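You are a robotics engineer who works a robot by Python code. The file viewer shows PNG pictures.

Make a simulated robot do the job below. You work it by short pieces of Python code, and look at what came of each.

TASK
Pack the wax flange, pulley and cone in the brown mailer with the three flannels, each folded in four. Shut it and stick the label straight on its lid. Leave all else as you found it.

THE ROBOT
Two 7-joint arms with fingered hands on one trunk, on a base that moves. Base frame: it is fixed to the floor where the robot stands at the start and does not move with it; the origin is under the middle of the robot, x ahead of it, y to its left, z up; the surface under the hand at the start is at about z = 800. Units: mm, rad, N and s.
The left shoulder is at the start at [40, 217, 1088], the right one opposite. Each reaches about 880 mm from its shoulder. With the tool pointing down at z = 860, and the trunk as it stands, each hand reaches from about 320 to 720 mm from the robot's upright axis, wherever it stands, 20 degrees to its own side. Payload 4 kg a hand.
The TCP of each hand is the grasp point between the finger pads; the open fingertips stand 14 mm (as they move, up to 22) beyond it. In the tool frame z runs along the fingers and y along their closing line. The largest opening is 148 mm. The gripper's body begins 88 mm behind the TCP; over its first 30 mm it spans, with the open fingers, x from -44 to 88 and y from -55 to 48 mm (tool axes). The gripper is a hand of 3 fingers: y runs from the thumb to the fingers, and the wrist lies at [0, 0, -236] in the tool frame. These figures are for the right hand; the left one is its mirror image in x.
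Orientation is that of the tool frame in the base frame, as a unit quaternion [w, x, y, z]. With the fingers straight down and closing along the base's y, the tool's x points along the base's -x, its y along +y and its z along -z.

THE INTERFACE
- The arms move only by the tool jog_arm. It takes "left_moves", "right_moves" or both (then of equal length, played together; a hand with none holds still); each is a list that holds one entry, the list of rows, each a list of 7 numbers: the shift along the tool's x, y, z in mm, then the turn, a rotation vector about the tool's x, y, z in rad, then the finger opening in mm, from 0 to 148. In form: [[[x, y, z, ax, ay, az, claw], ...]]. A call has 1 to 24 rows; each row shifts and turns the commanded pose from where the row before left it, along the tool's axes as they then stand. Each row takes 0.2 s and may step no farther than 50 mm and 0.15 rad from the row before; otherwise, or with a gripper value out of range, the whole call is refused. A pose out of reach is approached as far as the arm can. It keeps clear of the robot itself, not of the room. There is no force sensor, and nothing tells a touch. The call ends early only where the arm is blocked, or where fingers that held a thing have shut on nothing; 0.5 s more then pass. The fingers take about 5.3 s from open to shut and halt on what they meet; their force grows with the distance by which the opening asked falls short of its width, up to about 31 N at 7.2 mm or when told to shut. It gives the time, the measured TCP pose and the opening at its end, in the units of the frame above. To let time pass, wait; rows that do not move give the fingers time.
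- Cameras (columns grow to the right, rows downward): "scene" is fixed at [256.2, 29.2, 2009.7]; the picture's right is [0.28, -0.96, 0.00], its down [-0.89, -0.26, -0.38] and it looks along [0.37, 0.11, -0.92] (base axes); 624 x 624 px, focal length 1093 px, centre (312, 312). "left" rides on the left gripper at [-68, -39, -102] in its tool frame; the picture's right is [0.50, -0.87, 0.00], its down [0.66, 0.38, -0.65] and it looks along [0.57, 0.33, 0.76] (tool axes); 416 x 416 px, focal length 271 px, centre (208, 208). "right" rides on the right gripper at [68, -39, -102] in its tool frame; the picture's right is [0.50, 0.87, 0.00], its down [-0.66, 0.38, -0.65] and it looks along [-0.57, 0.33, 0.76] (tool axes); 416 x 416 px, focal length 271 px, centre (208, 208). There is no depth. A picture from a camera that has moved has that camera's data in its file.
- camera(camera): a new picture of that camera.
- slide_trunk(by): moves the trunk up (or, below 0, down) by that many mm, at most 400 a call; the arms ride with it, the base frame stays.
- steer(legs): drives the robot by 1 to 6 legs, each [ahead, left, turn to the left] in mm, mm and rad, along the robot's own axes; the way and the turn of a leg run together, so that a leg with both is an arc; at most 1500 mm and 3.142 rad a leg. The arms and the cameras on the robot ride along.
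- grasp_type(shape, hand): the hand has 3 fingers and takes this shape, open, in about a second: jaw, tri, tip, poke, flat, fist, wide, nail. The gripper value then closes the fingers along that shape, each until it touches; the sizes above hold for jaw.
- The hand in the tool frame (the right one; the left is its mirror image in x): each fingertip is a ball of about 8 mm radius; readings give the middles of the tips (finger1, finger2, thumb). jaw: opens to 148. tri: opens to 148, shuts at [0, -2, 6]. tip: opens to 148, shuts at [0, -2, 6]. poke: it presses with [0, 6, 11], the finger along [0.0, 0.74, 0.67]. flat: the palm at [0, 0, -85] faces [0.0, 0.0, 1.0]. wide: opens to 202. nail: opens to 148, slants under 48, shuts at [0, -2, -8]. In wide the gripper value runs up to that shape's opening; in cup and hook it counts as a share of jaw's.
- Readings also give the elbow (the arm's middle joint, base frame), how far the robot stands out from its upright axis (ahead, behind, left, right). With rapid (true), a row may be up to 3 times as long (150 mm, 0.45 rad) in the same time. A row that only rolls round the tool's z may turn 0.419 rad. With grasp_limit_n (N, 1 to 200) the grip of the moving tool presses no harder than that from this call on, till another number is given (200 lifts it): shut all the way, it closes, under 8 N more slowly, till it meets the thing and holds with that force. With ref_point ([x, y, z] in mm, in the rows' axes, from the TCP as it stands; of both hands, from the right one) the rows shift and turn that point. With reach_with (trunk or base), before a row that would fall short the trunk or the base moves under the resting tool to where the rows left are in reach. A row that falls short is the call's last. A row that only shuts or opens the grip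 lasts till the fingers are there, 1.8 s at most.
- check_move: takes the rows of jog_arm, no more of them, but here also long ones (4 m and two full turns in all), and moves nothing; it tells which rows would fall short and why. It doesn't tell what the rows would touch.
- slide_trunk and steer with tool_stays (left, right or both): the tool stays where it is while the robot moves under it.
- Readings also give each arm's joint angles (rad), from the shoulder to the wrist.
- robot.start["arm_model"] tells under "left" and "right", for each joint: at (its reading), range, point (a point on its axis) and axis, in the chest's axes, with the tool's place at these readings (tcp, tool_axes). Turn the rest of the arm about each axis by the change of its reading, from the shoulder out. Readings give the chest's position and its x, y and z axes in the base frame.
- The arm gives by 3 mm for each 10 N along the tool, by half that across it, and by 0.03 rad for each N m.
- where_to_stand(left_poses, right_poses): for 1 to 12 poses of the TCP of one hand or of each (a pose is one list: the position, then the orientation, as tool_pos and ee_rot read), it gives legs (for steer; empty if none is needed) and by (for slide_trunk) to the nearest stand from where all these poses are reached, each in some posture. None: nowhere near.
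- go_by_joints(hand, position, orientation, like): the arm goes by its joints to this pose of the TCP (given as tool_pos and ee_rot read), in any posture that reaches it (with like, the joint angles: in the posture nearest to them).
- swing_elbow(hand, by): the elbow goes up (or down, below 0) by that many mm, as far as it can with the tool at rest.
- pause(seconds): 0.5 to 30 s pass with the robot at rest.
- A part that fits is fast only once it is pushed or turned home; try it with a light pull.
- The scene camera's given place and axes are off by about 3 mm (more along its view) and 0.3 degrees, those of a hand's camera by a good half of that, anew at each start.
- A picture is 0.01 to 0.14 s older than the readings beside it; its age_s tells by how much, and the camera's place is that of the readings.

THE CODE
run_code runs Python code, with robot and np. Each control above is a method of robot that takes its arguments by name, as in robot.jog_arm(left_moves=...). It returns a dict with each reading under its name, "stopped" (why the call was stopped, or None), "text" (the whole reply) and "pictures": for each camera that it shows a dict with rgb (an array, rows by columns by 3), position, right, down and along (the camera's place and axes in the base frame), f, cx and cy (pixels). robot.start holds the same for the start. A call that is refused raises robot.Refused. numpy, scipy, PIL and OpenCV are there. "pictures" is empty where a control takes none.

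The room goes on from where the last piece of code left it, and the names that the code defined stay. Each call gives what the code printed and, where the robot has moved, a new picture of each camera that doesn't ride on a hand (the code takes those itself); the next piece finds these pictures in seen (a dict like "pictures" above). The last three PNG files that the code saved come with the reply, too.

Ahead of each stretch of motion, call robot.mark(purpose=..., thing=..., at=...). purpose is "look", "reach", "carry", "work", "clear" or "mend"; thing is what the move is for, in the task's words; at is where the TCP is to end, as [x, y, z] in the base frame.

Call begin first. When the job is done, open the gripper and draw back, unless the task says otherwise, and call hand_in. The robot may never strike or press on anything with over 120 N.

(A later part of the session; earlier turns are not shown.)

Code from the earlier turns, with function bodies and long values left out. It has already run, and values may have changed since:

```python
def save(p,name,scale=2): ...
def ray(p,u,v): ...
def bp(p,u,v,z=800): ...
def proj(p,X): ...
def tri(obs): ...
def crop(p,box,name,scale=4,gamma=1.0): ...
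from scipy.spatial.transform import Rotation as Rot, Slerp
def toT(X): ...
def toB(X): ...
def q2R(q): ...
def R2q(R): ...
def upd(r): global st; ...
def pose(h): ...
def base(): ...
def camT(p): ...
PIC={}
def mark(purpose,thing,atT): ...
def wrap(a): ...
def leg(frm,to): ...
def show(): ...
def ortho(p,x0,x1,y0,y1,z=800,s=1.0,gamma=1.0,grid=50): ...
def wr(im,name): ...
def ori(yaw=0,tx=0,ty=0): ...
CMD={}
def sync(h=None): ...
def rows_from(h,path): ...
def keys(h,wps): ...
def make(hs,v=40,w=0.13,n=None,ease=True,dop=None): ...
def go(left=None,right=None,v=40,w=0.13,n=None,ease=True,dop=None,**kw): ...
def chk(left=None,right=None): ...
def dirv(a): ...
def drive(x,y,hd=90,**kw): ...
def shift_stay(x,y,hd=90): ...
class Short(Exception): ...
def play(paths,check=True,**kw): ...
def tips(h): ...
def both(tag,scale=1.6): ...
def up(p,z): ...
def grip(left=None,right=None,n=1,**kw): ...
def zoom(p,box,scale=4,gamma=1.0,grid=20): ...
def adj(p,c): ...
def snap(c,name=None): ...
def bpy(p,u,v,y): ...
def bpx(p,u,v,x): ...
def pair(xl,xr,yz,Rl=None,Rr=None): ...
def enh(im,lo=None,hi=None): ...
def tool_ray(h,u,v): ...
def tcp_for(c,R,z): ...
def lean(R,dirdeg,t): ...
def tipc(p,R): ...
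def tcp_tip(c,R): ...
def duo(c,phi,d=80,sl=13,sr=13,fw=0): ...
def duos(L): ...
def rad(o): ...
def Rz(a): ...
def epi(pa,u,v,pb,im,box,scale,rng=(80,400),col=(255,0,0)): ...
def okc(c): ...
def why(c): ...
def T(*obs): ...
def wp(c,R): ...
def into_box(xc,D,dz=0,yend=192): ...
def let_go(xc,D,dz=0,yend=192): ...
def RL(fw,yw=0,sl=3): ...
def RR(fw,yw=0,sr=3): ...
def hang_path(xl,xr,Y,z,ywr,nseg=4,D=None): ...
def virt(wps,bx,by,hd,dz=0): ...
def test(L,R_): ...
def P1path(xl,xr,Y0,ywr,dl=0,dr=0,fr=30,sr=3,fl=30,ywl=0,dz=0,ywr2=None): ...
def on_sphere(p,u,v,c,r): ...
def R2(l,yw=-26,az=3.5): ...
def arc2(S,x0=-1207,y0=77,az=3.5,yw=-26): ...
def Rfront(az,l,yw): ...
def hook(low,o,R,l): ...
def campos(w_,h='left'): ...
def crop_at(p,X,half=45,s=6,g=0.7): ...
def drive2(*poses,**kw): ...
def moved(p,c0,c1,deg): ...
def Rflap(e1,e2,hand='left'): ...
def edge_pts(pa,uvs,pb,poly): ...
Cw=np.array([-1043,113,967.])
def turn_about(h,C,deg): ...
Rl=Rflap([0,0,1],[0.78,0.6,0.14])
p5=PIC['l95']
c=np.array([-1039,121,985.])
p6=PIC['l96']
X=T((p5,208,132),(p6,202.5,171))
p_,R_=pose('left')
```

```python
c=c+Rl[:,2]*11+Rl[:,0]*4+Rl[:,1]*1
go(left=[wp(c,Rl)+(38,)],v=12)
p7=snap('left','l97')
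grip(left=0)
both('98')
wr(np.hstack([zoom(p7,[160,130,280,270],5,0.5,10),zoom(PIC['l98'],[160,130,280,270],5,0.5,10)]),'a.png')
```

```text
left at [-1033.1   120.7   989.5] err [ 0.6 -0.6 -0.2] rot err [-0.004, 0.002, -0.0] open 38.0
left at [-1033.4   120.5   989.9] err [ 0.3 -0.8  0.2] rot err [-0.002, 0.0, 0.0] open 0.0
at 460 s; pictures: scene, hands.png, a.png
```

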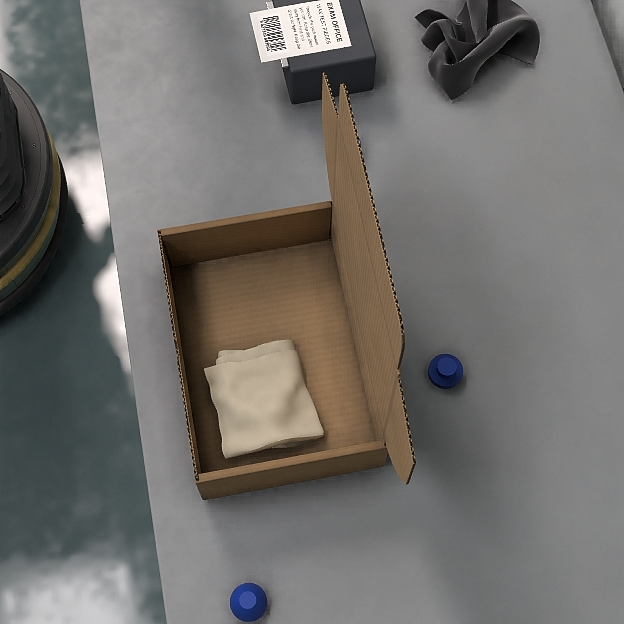

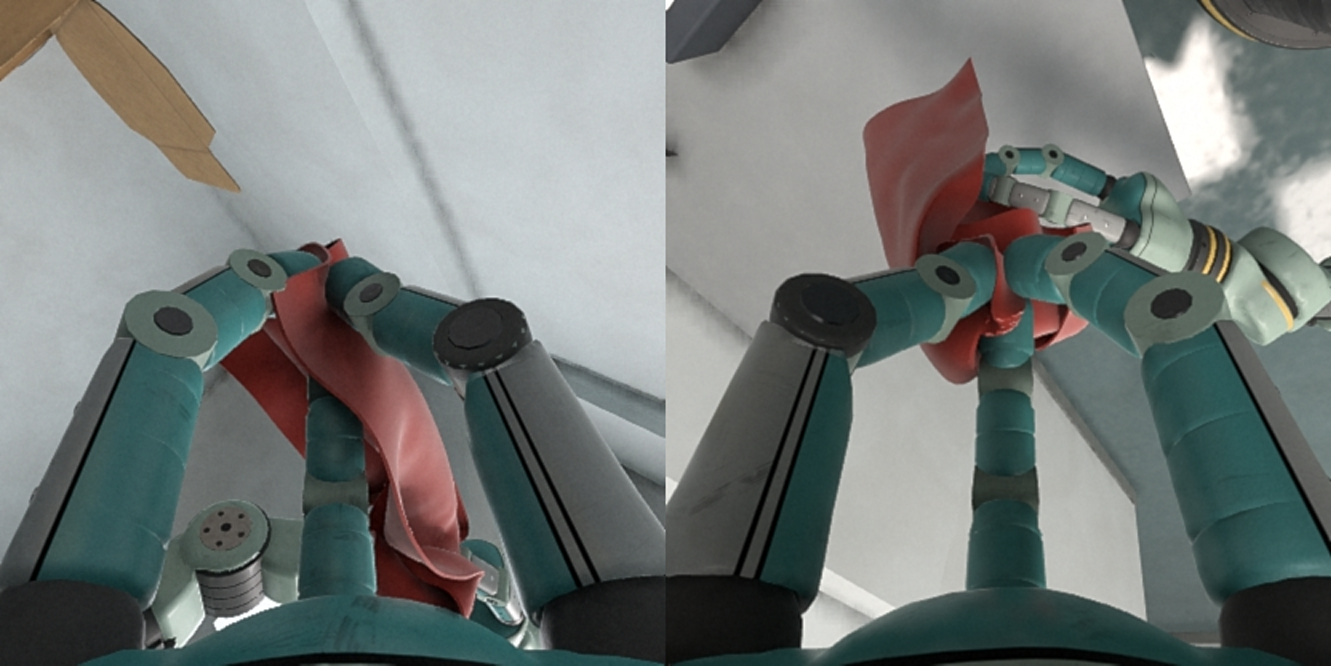

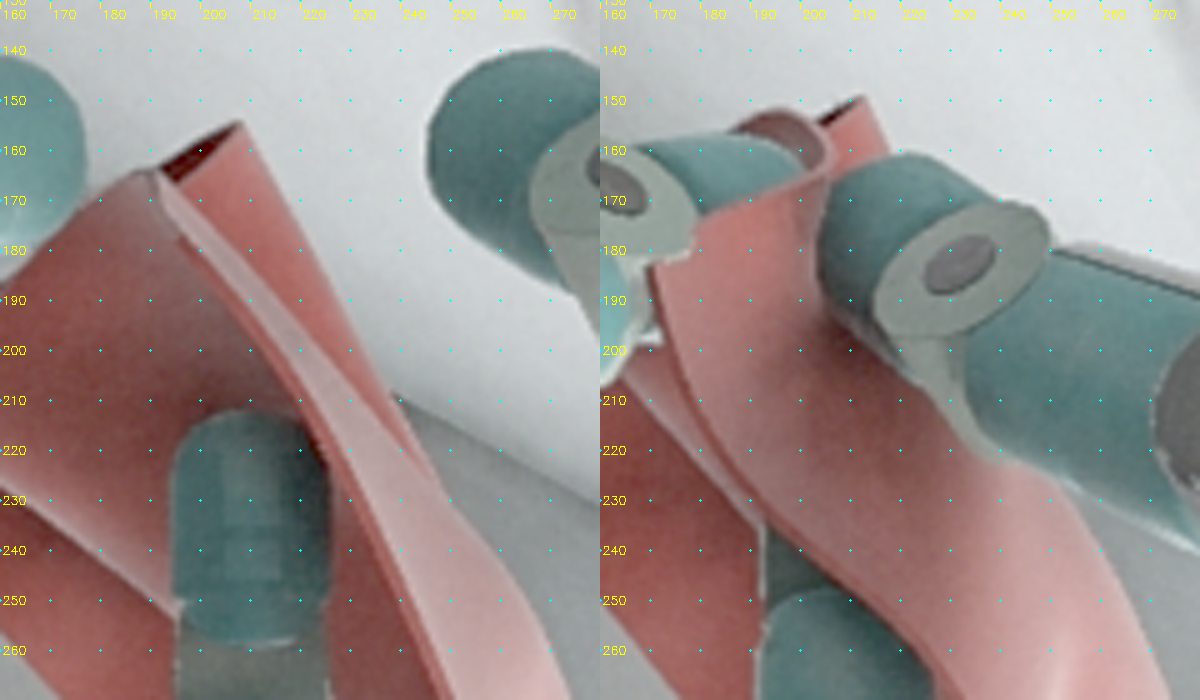

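```python
mark('carry','red flannel',[-1090,70,1165])
Rl0=CMD['left'][1]; Rl1=lean(ori(0),90,8)
Rr0=CMD['right'][1]; Rr1=ori(-10,-35,0)
sl=Slerp([0,1],Rot.from_matrix([Rl0,Rl1])); sr=Slerp([0,1],Rot.from_matrix([Rr0,Rr1]))
L=[wp(p_,sl(s_).as_matrix()) for p_,s_ in [([-1075,105,1040],0.3),([-1100,85,1105],0.65),([-1090,70,1165],1)]]
R_=[wp(p_,sr(s_).as_matrix()) for p_,s_ in [([-975,70,1165],0.3),([-940,70,1135],0.65),([-935,70,1090],1)]]
go(left=L,right=R_,v=28)
both('99')
mark('clear','red flannel',[-900,60,990])
grip(right=50)
go(right=[wp([-905,65,1060],ori(-5,-50,0))+(46,),wp([-900,55,985],Rz(-15)@ori(0,-72,0))+(44,)],v=28)
show(); both('100')
```

```text
left at [-1089.4    66.1  1170.5] err [ 0.6 -1.  -0.2] rot err [0.003, 0.002, 0.003] open 0.0
right at [-931.1   67.6 1094.6] err [ 0.8 -0.5 -0.5] rot err [0.001, 0.001, -0.005] open 0.0
right at [-930.7   67.5 1094.7] err [ 1.2 -0.6 -0.4] rot err [0.002, 0.003, -0.004] open 50.8
right at [-894.2   51.1  986.4] err [ 0.8 -0.5 -0.5] rot err [0.005, 0.003, 0.0] open 43.8
t 467.3 base [-1068.  -427.] 90.5 chest z 1085.4
left [-1089.2    66.4  1170.4] y [ 0.   -0.99 -0.14] z [-0.    0.14 -0.99] open 0.0 jaw q [2.225, 0.178, -1.566, 1.25, 2.85, -2.279, -1.19] elb [-1319.  -100.  1308.]
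right [-894.2   51.1  986.4] y [-0.26 -0.97 -0.  ] z [-0.92  0.25 -0.31] open 43.8 jaw q [0.794, 1.084, -0.607, 1.97, -1.295, 1.051, 0.508] elb [-535. -235.  973.]
at 468 s; pictures: scene, hands.png
```

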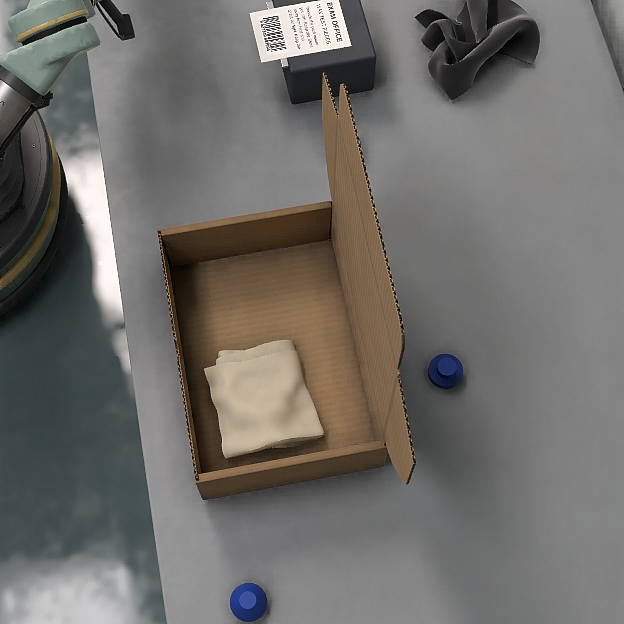

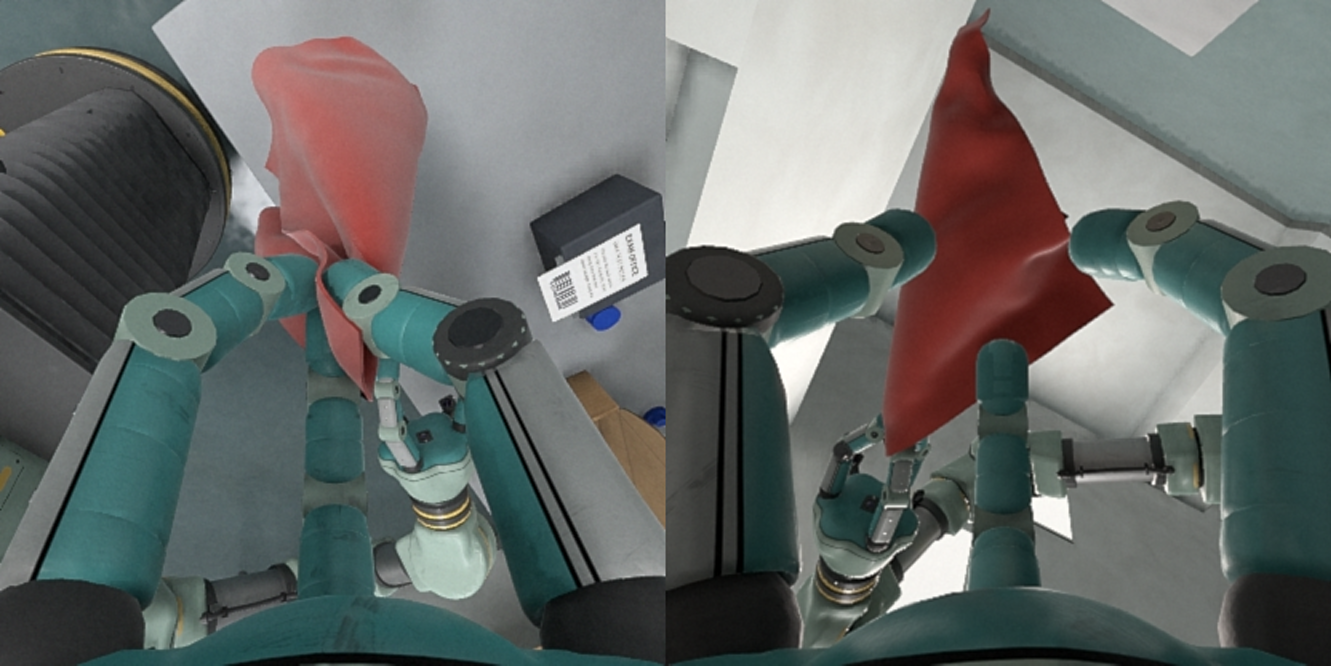

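```python
pl,pr=PIC['l100'],PIC['r100']
box=np.array([130,10,290,270]); im=zoom(pl,box,4,0.6,20)
for uv,col in [((279,190),(0,255,255)),((250,134),(0,255,0)),((202,5),(0,0,255)),((141,284),(255,255,0))]: epi(pr,*uv,pl,im,box,4,col=col)
wr(im,'a.png'); wr(zoom(pr,[120,0,300,300],3.5,0.5,20),'b.png')
cp=tipc(*pose('left')); print(cp)
for uv in [(279,190),(250,134),(141,284)]:
    o,d=ray(pr,*uv); print(uv,[(t,np.round(o+d*t).astype(int).tolist(),int(np.linalg.norm(o+d*t-cp))) for t in (230,260,290,320,350)])
```

```text
[-1089.18    69.28  1164.75]
(279, 190) [(230, [-992, -4, 982], 219), (260, [-1021, -12, 986], 207), (290, [-1049, -20, 990], 200), (320, [-1078, -28, 993], 197), (350, [-1107, -36, 997], 198)]
(250, 134) [(230, [-1001, 39, 956], 228), (260, [-1031, 37, 956], 218), (290, [-1061, 34, 956], 213), (320, [-1091, 32, 957], 211), (350, [-1121, 29, 957], 214)]
(141, 284) [(230, [-954, 58, 1096], 152), (260, [-978, 58, 1114], 123), (290, [-1001, 58, 1132], 94), (320, [-1025, 58, 1151], 66), (350, [-1049, 58, 1169], 42)]
at 468 s; pictures: a.png, b.png
```

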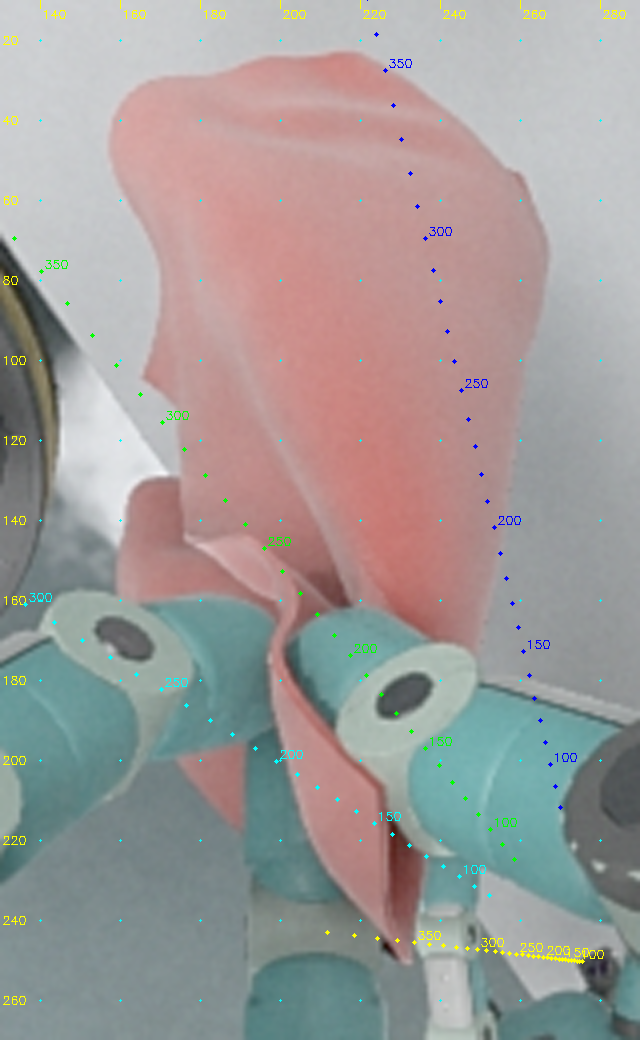

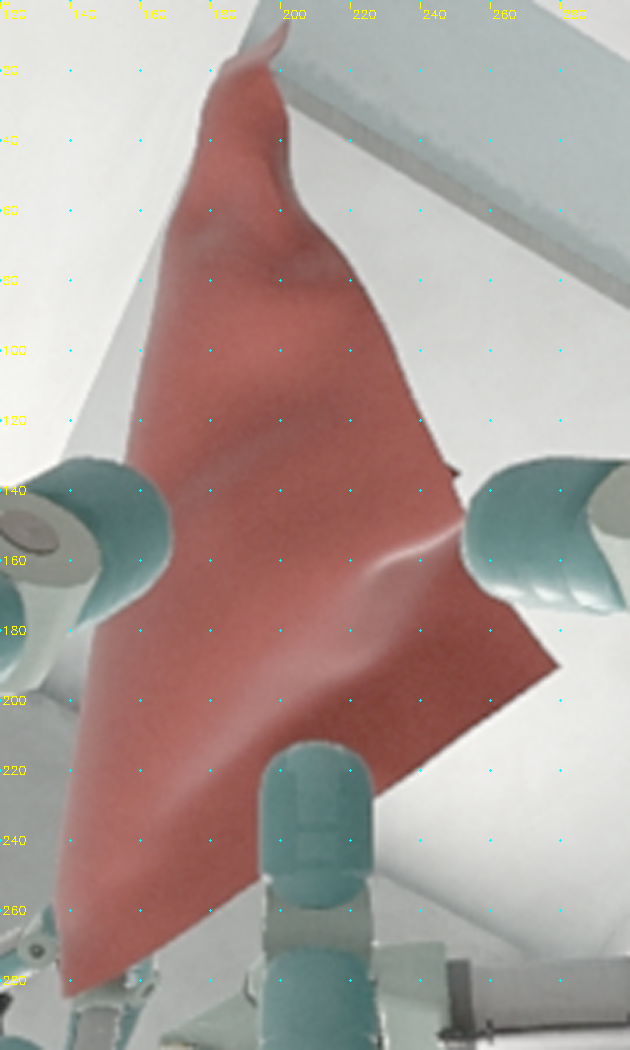

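```python
T((pr,252,148),(pl,164,132))
mark('reach','red flannel',[-1000,85,1000])
go(left=[wp([-1100,75,1165],lean(ori(60),90,8))],right=[wp([-905,45,995],Rz(-25)@ori(0,-75,0))+(42,)],v=25,w=0.11)
both('101')
cp1=tipc(*pose('left')); q=moved(PIC['r100'],cp,cp1,60); pl,pr=PIC['l101'],PIC['r101']
box=np.array([120,0,320,300]); im=zoom(pr,box,3.5,0.5,20)
for uv,col in [((279,190),(0,255,255)),((262,172),(0,255,0)),((252,148),(0,0,255)),((240,217),(255,255,0))]: epi(q,*uv,pr,im,box,3.5,rng=(180,380),col=col)
wr(im,'a.png')
```

```text
[-1063.    21.   968.] err 2.3 from left 209
left at [-1097.6    72.8  1170.4] err [ 0.7 -0.4 -0.4] rot err [0.004, 0.003, -0.0] open 0.0
right at [-899.5   40.1  995.9] err [ 1.1 -0.7 -0.7] rot err [0.003, -0.001, 0.002] open 41.6
at 472 s; pictures: scene, hands.png, a.png
```

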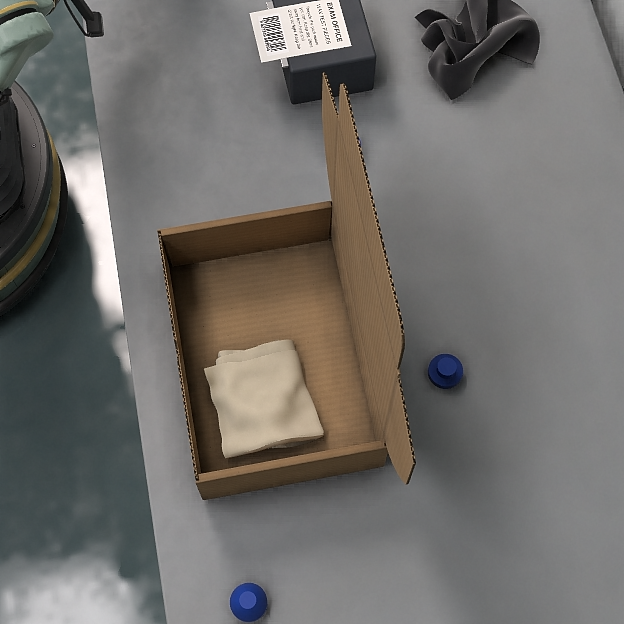

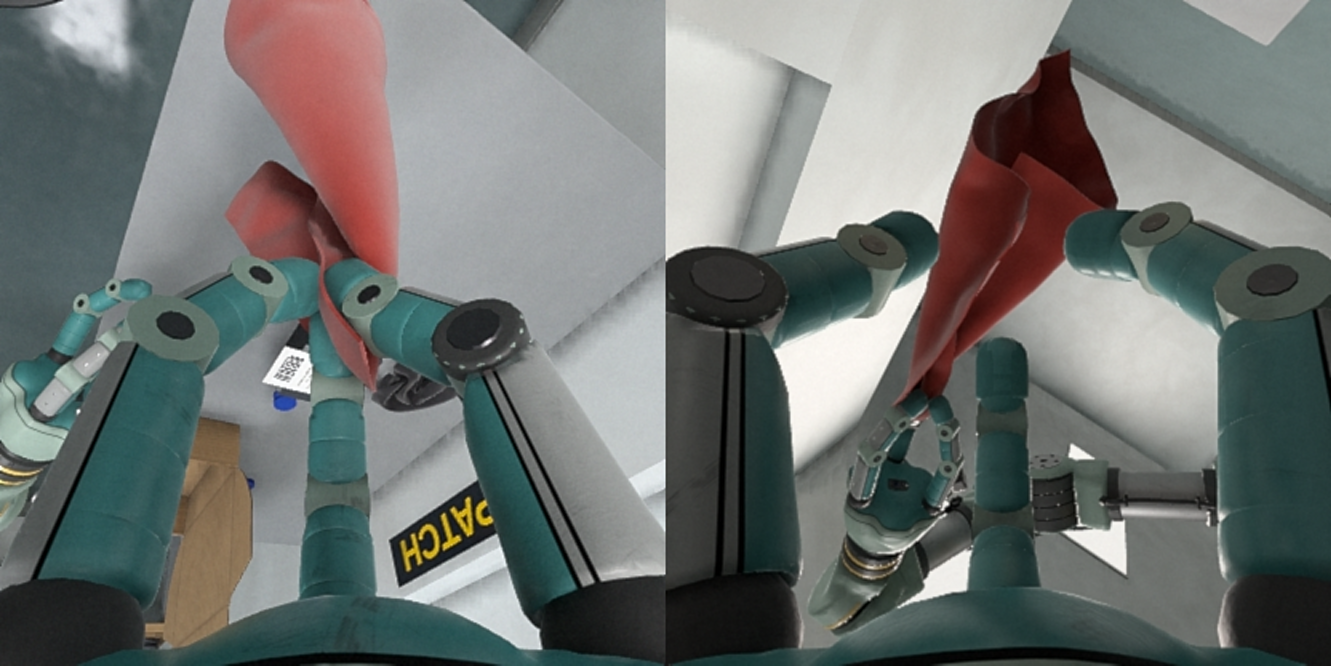

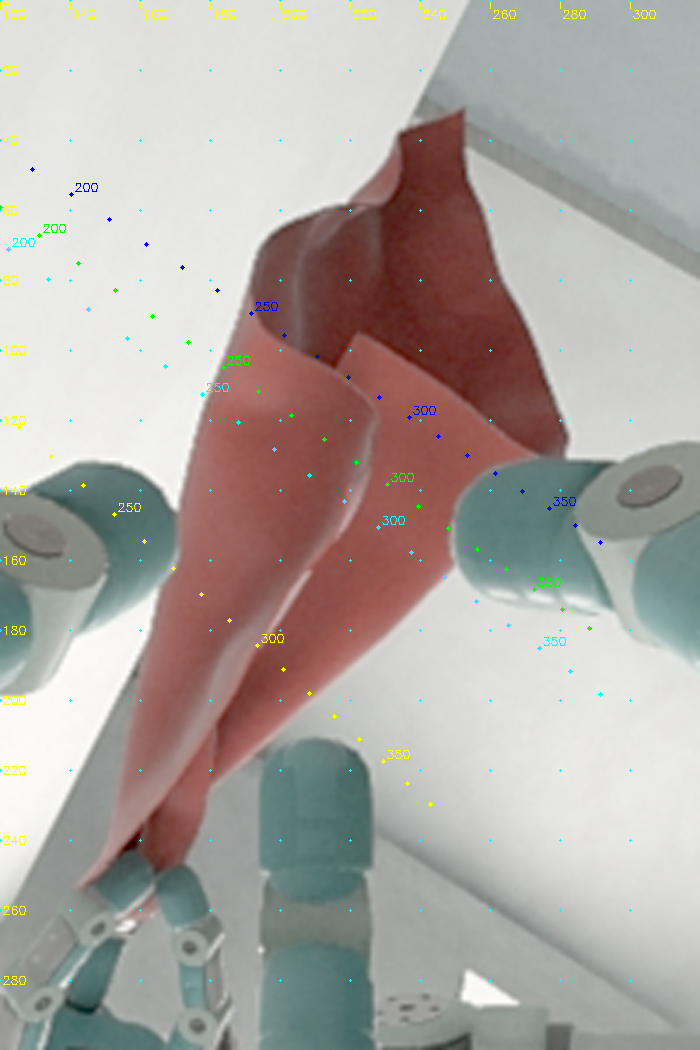

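```python
box=np.array([170,80,260,200]); im=zoom(pr,box,8,0.5,10)
for uv,col in [((140,135),(0,255,255)),((152,118),(0,255,0)),((168,100),(0,0,255)),((153,157),(255,255,0))]: epi(pl,*uv,pr,im,box,8,rng=(200,380),col=col)
wr(im,'a.png'); wr(zoom(pl,[125,85,215,175],8,0.6,10),'b.png')
T((pl,140,135),(pr,216,152)); T((pl,168,100),(pr,226,117))
```

```text
[-1013.    61.   997.] err 4.0 from left 193
[-1051.    76.   970.] err 2.9 from left 205
at 472 s; pictures: a.png, b.png
```

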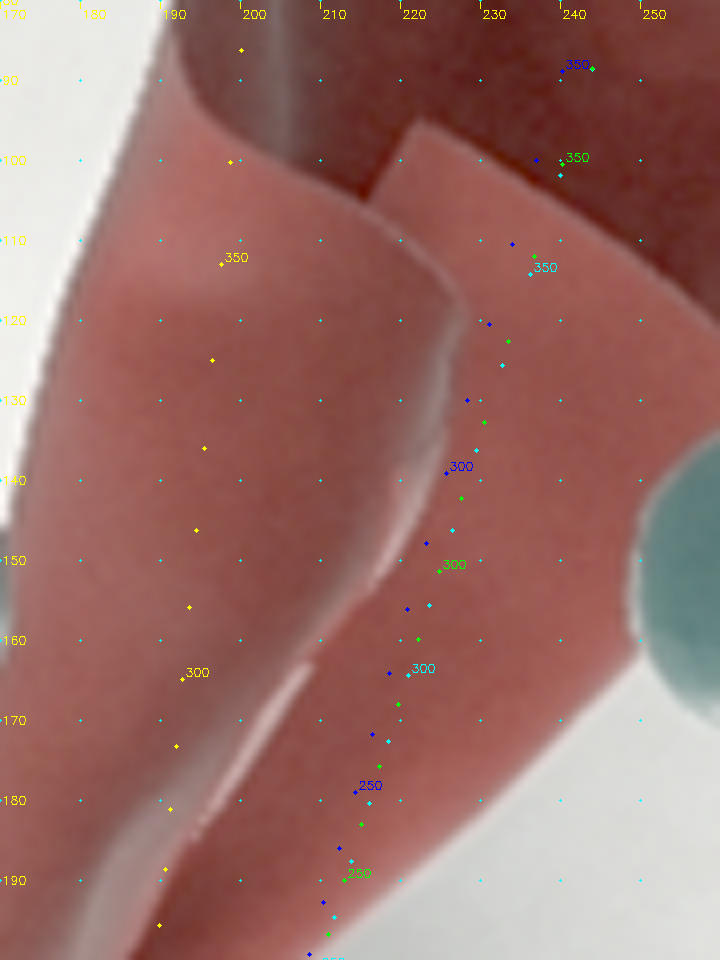

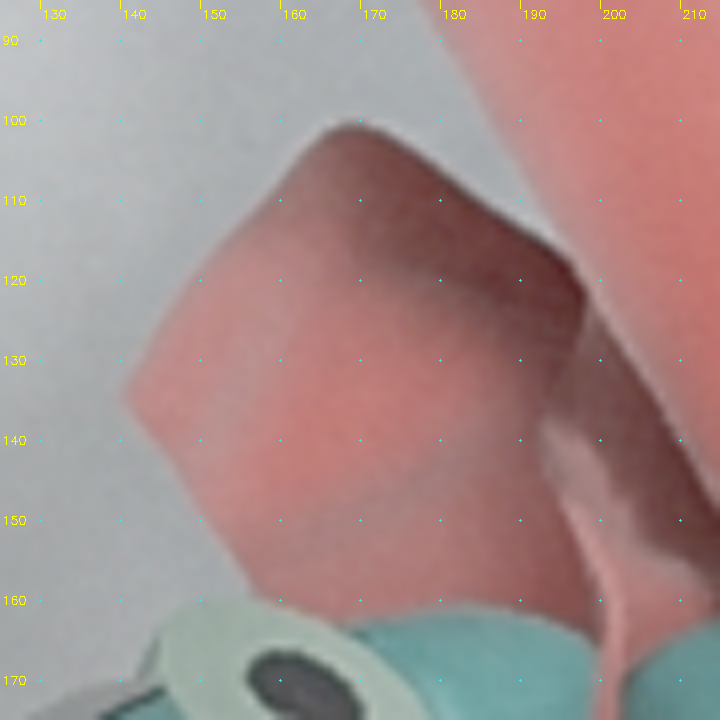

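```python
Rr=Rflap([-0.35,0.15,0.9],[-0.82,0.30,-0.48],'right'); c=np.array([-1030,70,1003.])
print(np.round(Rr,2),np.round(CMD['right'][1],2))
go(right=[wp(c-Rr[:,2]*48+Rr[:,1]*0,Rr)+(42,)],v=22)
both('102'); pl2,pr2=PIC['l102'],PIC['r102']
box=np.array([150,70,270,230]); im=zoom(pr2,box,6,0.5,10)
epi(pr,216,154,pr2,im,box,6,rng=(180,300),col=(0,255,0)); epi(pl2,140,135,pr2,im,box,6,rng=(250,360),col=(0,255,255))
wr(im,'a.png')
```

```text
[[ 0.45 -0.35 -0.82]
 [-0.19 -0.94  0.3 ]
 [-0.88  0.02 -0.48]] [[ 0.23 -0.42 -0.88]
 [-0.11 -0.91  0.41]
 [-0.97 -0.   -0.26]]
right at [-986.1   51.6 1028.1] err [ 0.1 -0.2 -1. ] rot err [0.003, 0.002, 0.001] open 41.6
at 477 s; pictures: scene, hands.png, a.png
```

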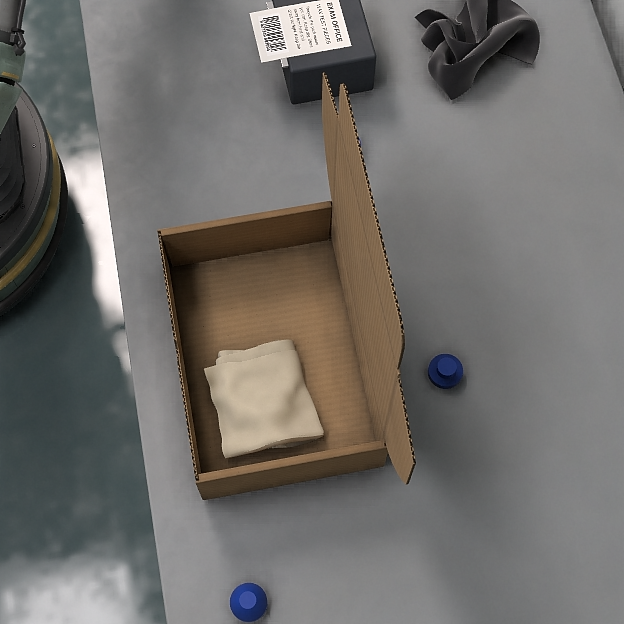

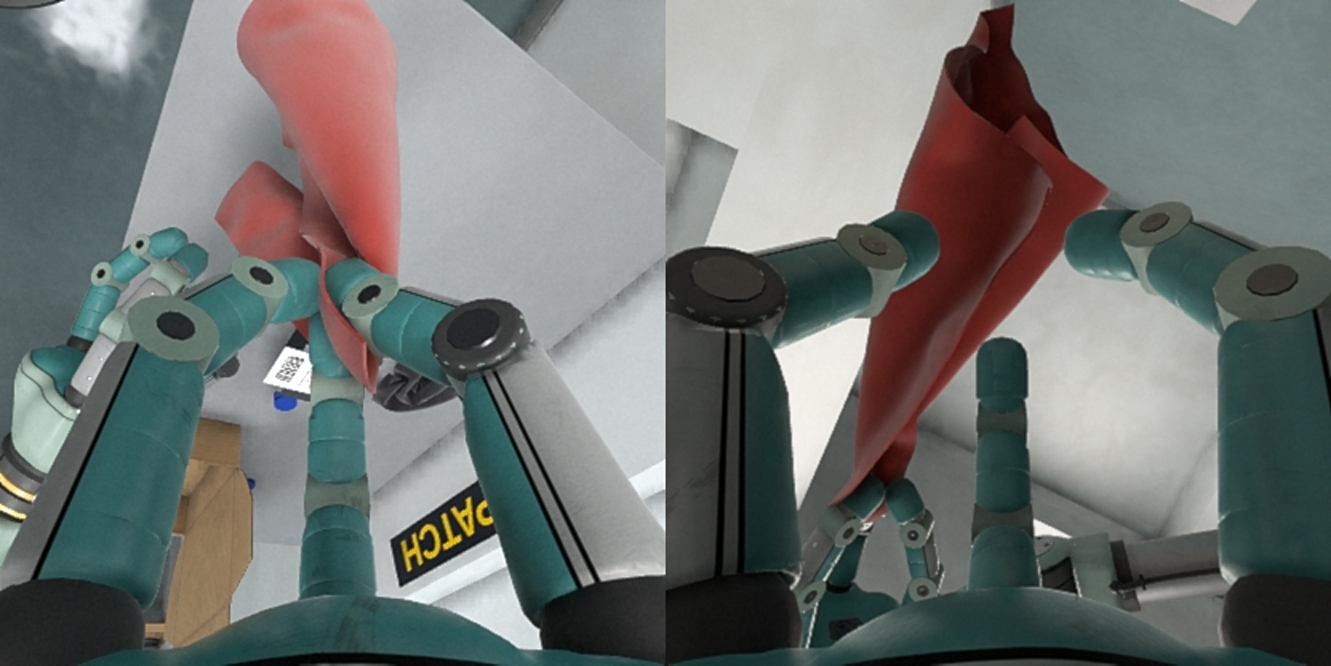

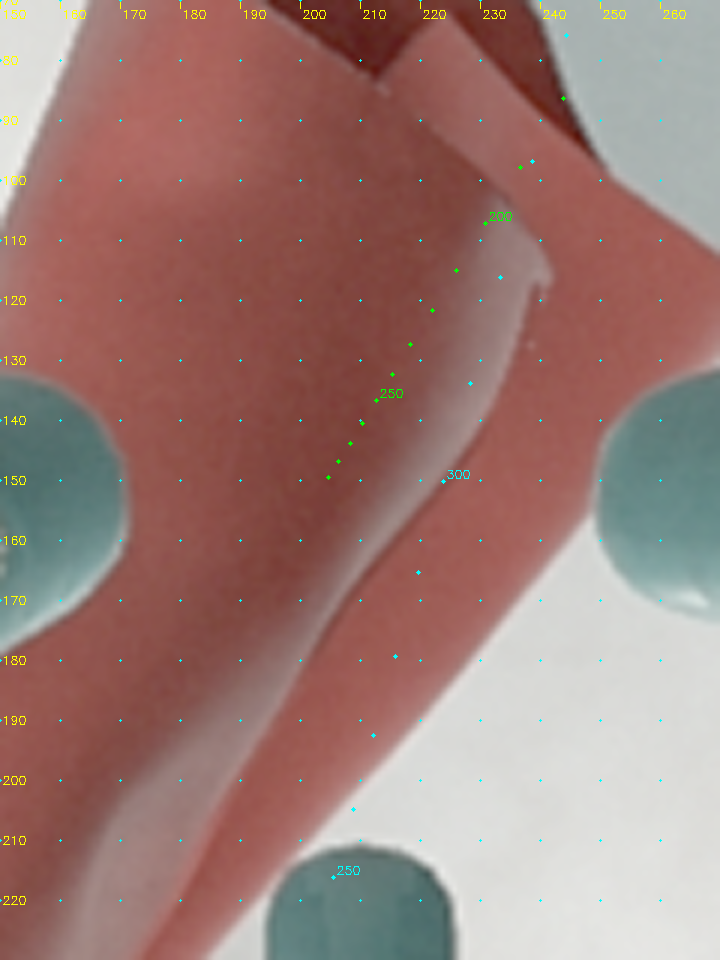

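```python
both('103'); pl3,pr3=PIC['l103'],PIC['r103']
box=np.array([190,70,270,200]); im=zoom(pr3,box,8,0.5,10)
for uv,col in [((134,137),(0,255,255)),((147,116),(0,255,0)),((160,100),(0,0,255)),((147,158),(255,255,0))]: epi(pl3,*uv,pr3,im,box,8,rng=(250,380),col=col)
wr(np.hstack([im,zoom(pl3,[120,70,200,200],8,0.6,10)]),'a.png')
T((pl3,134,137),(pr3,241,117))
```

```text
[-1004.    54.   989.] err 0.7 from left 205
at 477 s; pictures: hands.png, a.png
```

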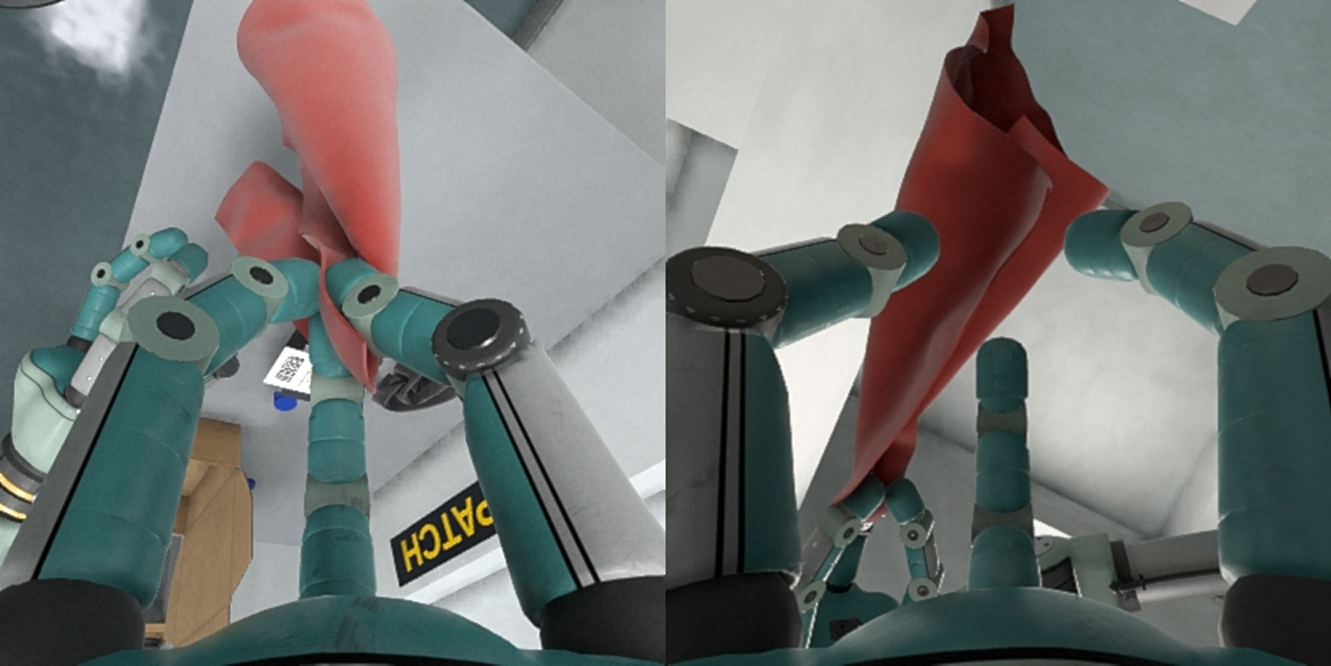

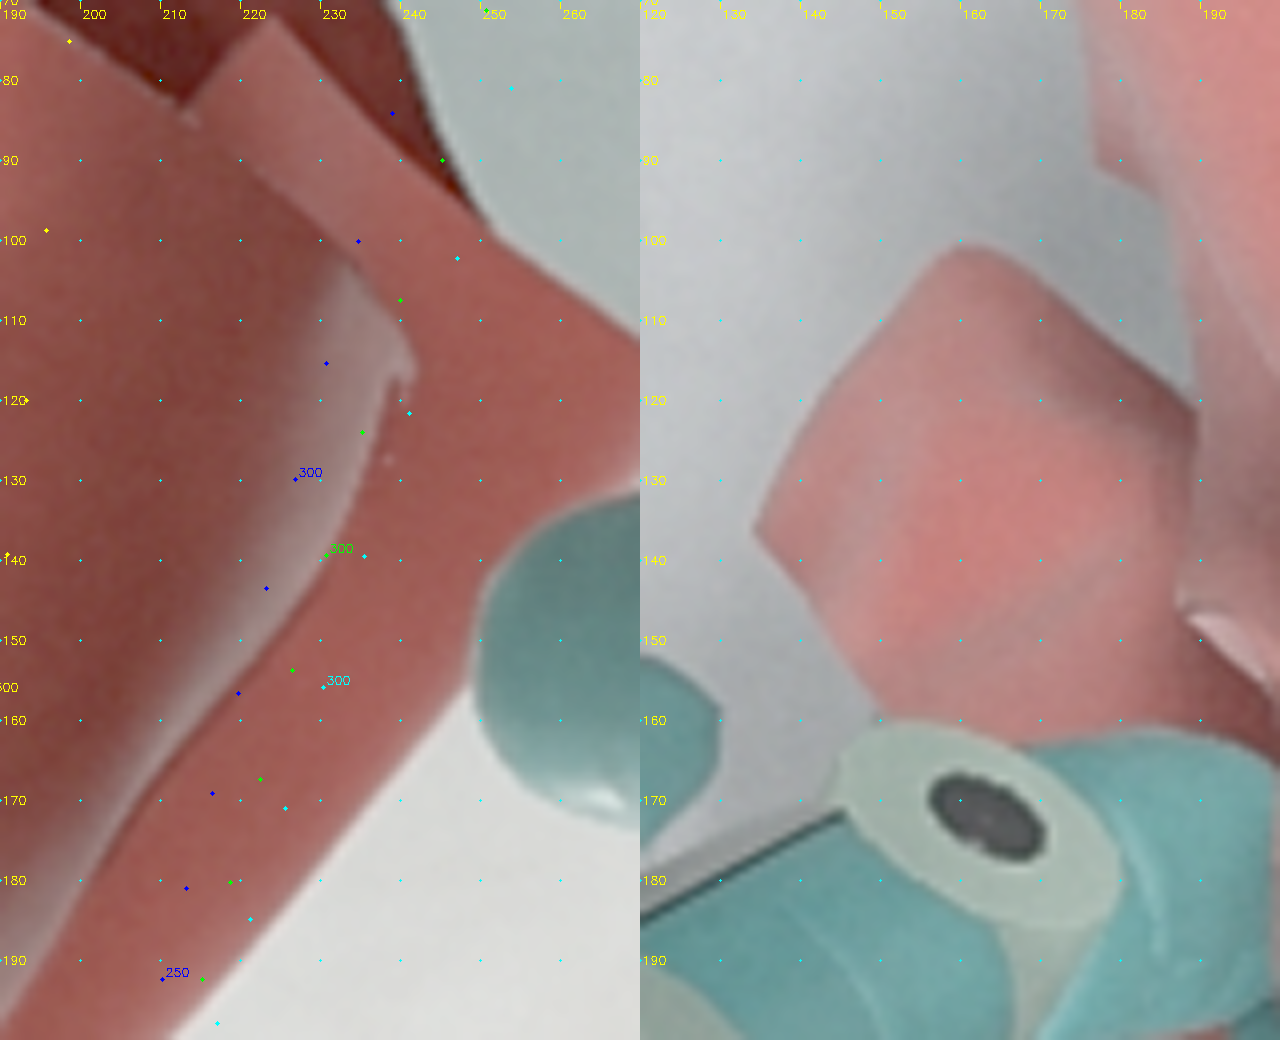

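```python
T((pl3,160,100),(pr3,235,103)); T((pl3,147,116),(pr3,239,109))
c=np.array([-1023,63,997.])
go(right=[wp(c-Rr[:,2]*26,Rr)+(42,),wp(c,Rr)+(40,)],v=14)
both('104'); pl4,pr4=PIC['l104'],PIC['r104']
wr(np.hstack([zoom(pr4,[150,110,280,240],5,0.5,10),zoom(pl4,[100,70,230,200],5,0.6,10)]),'a.png')
```

```text
[-1049.    65.   973.] err 0.4 from left 203
[-1029.    59.   980.] err 0.3 from left 203
right at [-1018.9    58.9   999. ] err [-0.2 -0.4 -0.9] rot err [0.003, 0.002, 0.001] open 39.2
at 479 s; pictures: scene, hands.png, a.png
```

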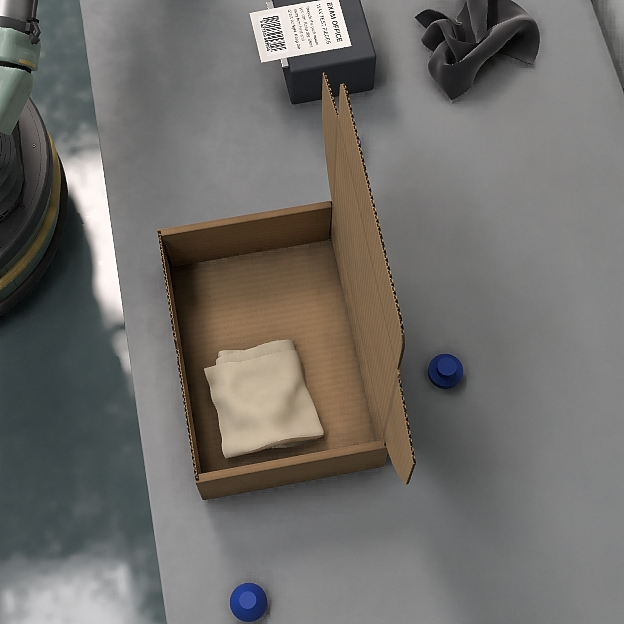

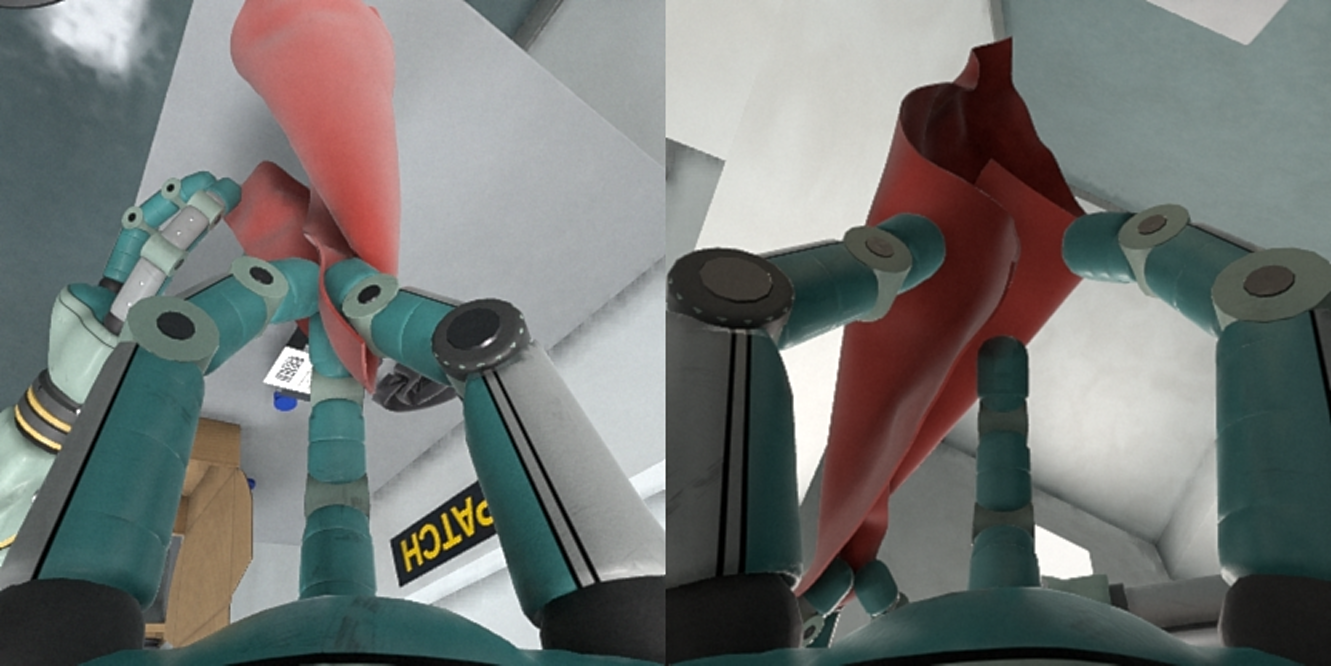

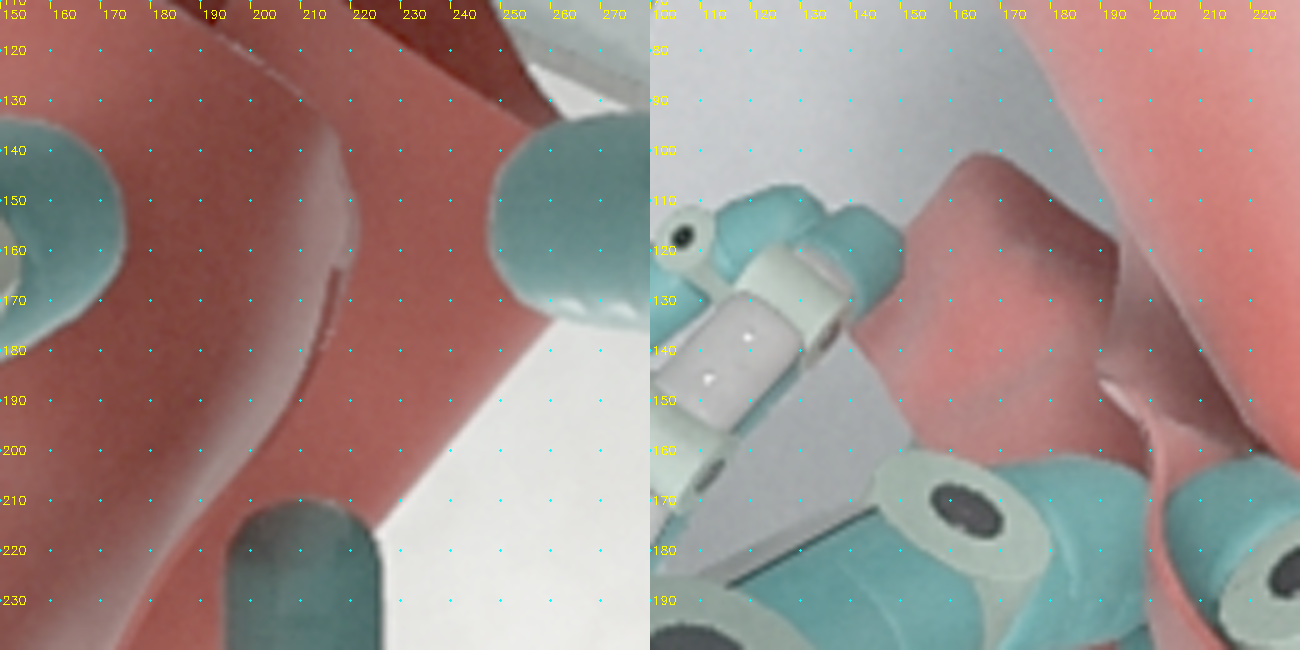

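```python
both('105'); pl5,pr5=PIC['l105'],PIC['r105']
wr(np.hstack([zoom(pr5,[150,110,280,240],5,0.5,10),zoom(pl5,[100,70,230,200],5,0.6,10)]),'a.png')
def in_tool(h,X): p_,R_=pose(h); return np.round(R_.T@(X-tipc(p_,R_)))
print(in_tool('right',T((pl4,139,136),(pr4,218,164))))
```

```text
[-1006.    59.   986.] err 1.9 from left 205
[ 17.  -3. -11.]
at 479 s; pictures: hands.png, a.png
```

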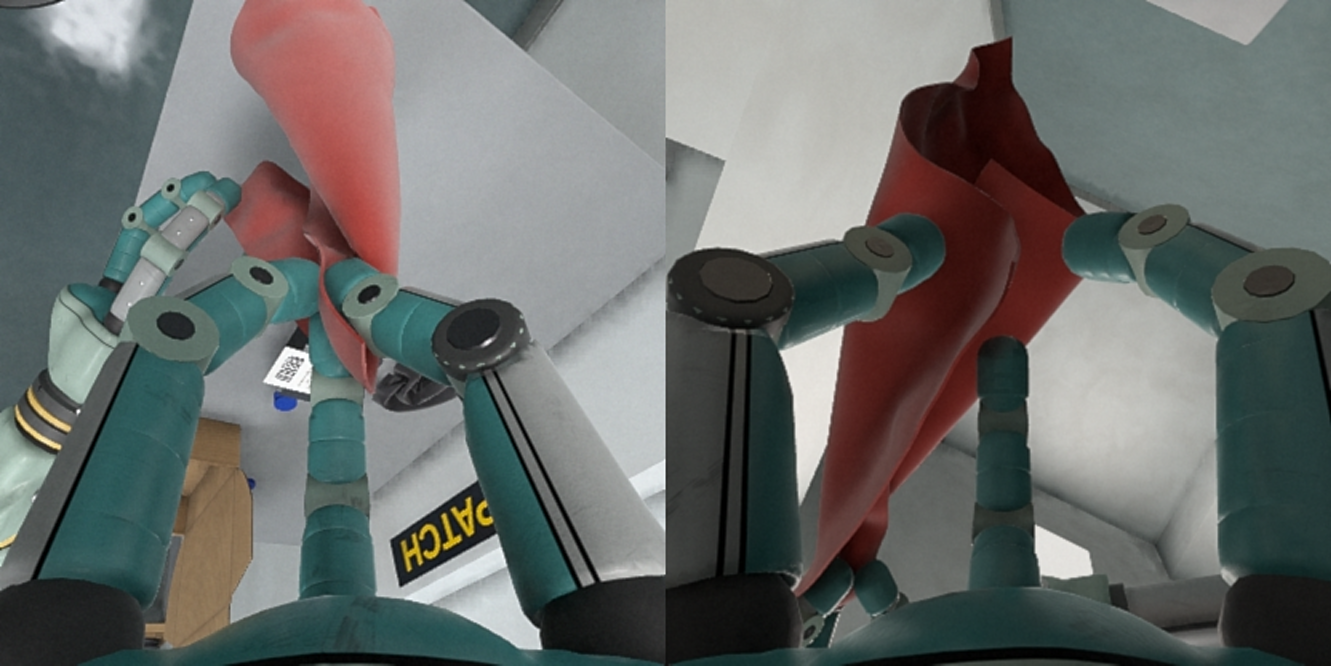

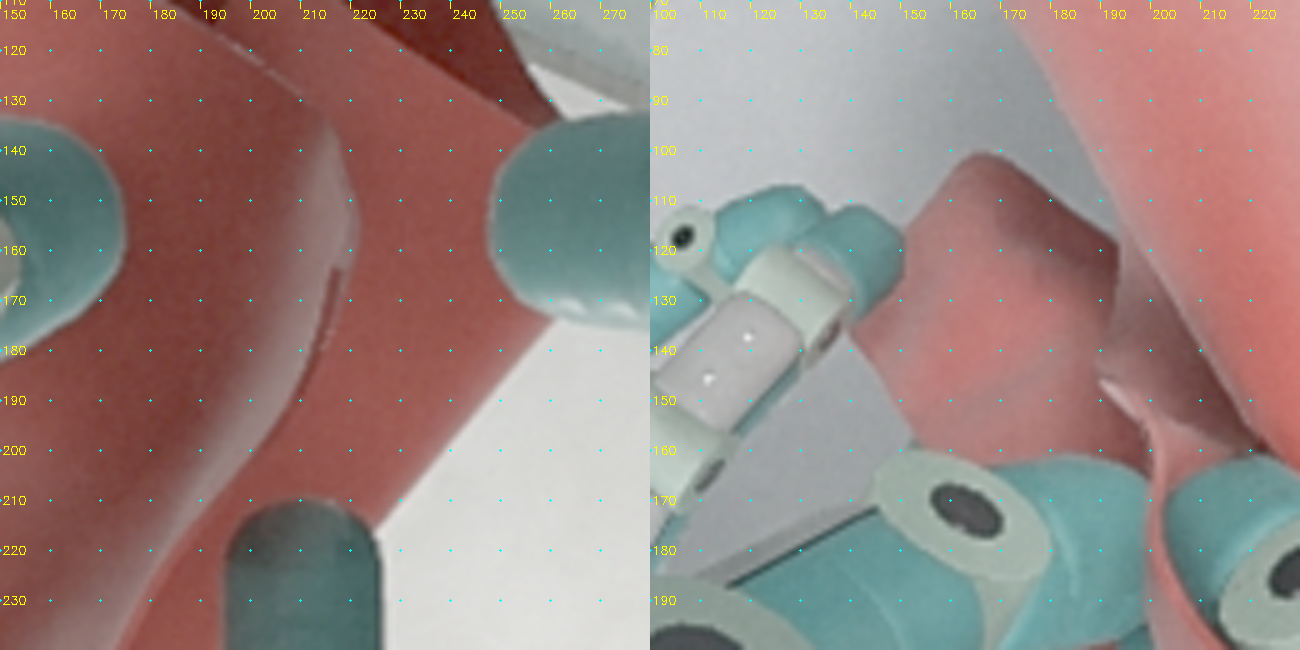

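```python
c=c+Rr[:,2]*7+Rr[:,0]*2-Rr[:,1]*3
go(right=[wp(c,Rr)+(40,)],v=12)
grip(right=0)
both('106'); pl5,pr5=PIC['l106'],PIC['r106']
wr(np.hstack([zoom(pr5,[150,110,280,240],5,0.5,10),zoom(pl5,[100,70,230,200],5,0.6,10)]),'a.png')
```

```text
right at [-1022.9    63.5   993.7] err [-0.3 -0.3 -1. ] rot err [0.004, 0.004, 0.001] open 39.2
right at [-1022.7    63.4   993.6] err [-0.1 -0.4 -1.1] rot err [0.005, 0.001, -0.0] open 0.0
at 482 s; pictures: scene, hands.png, a.png
```

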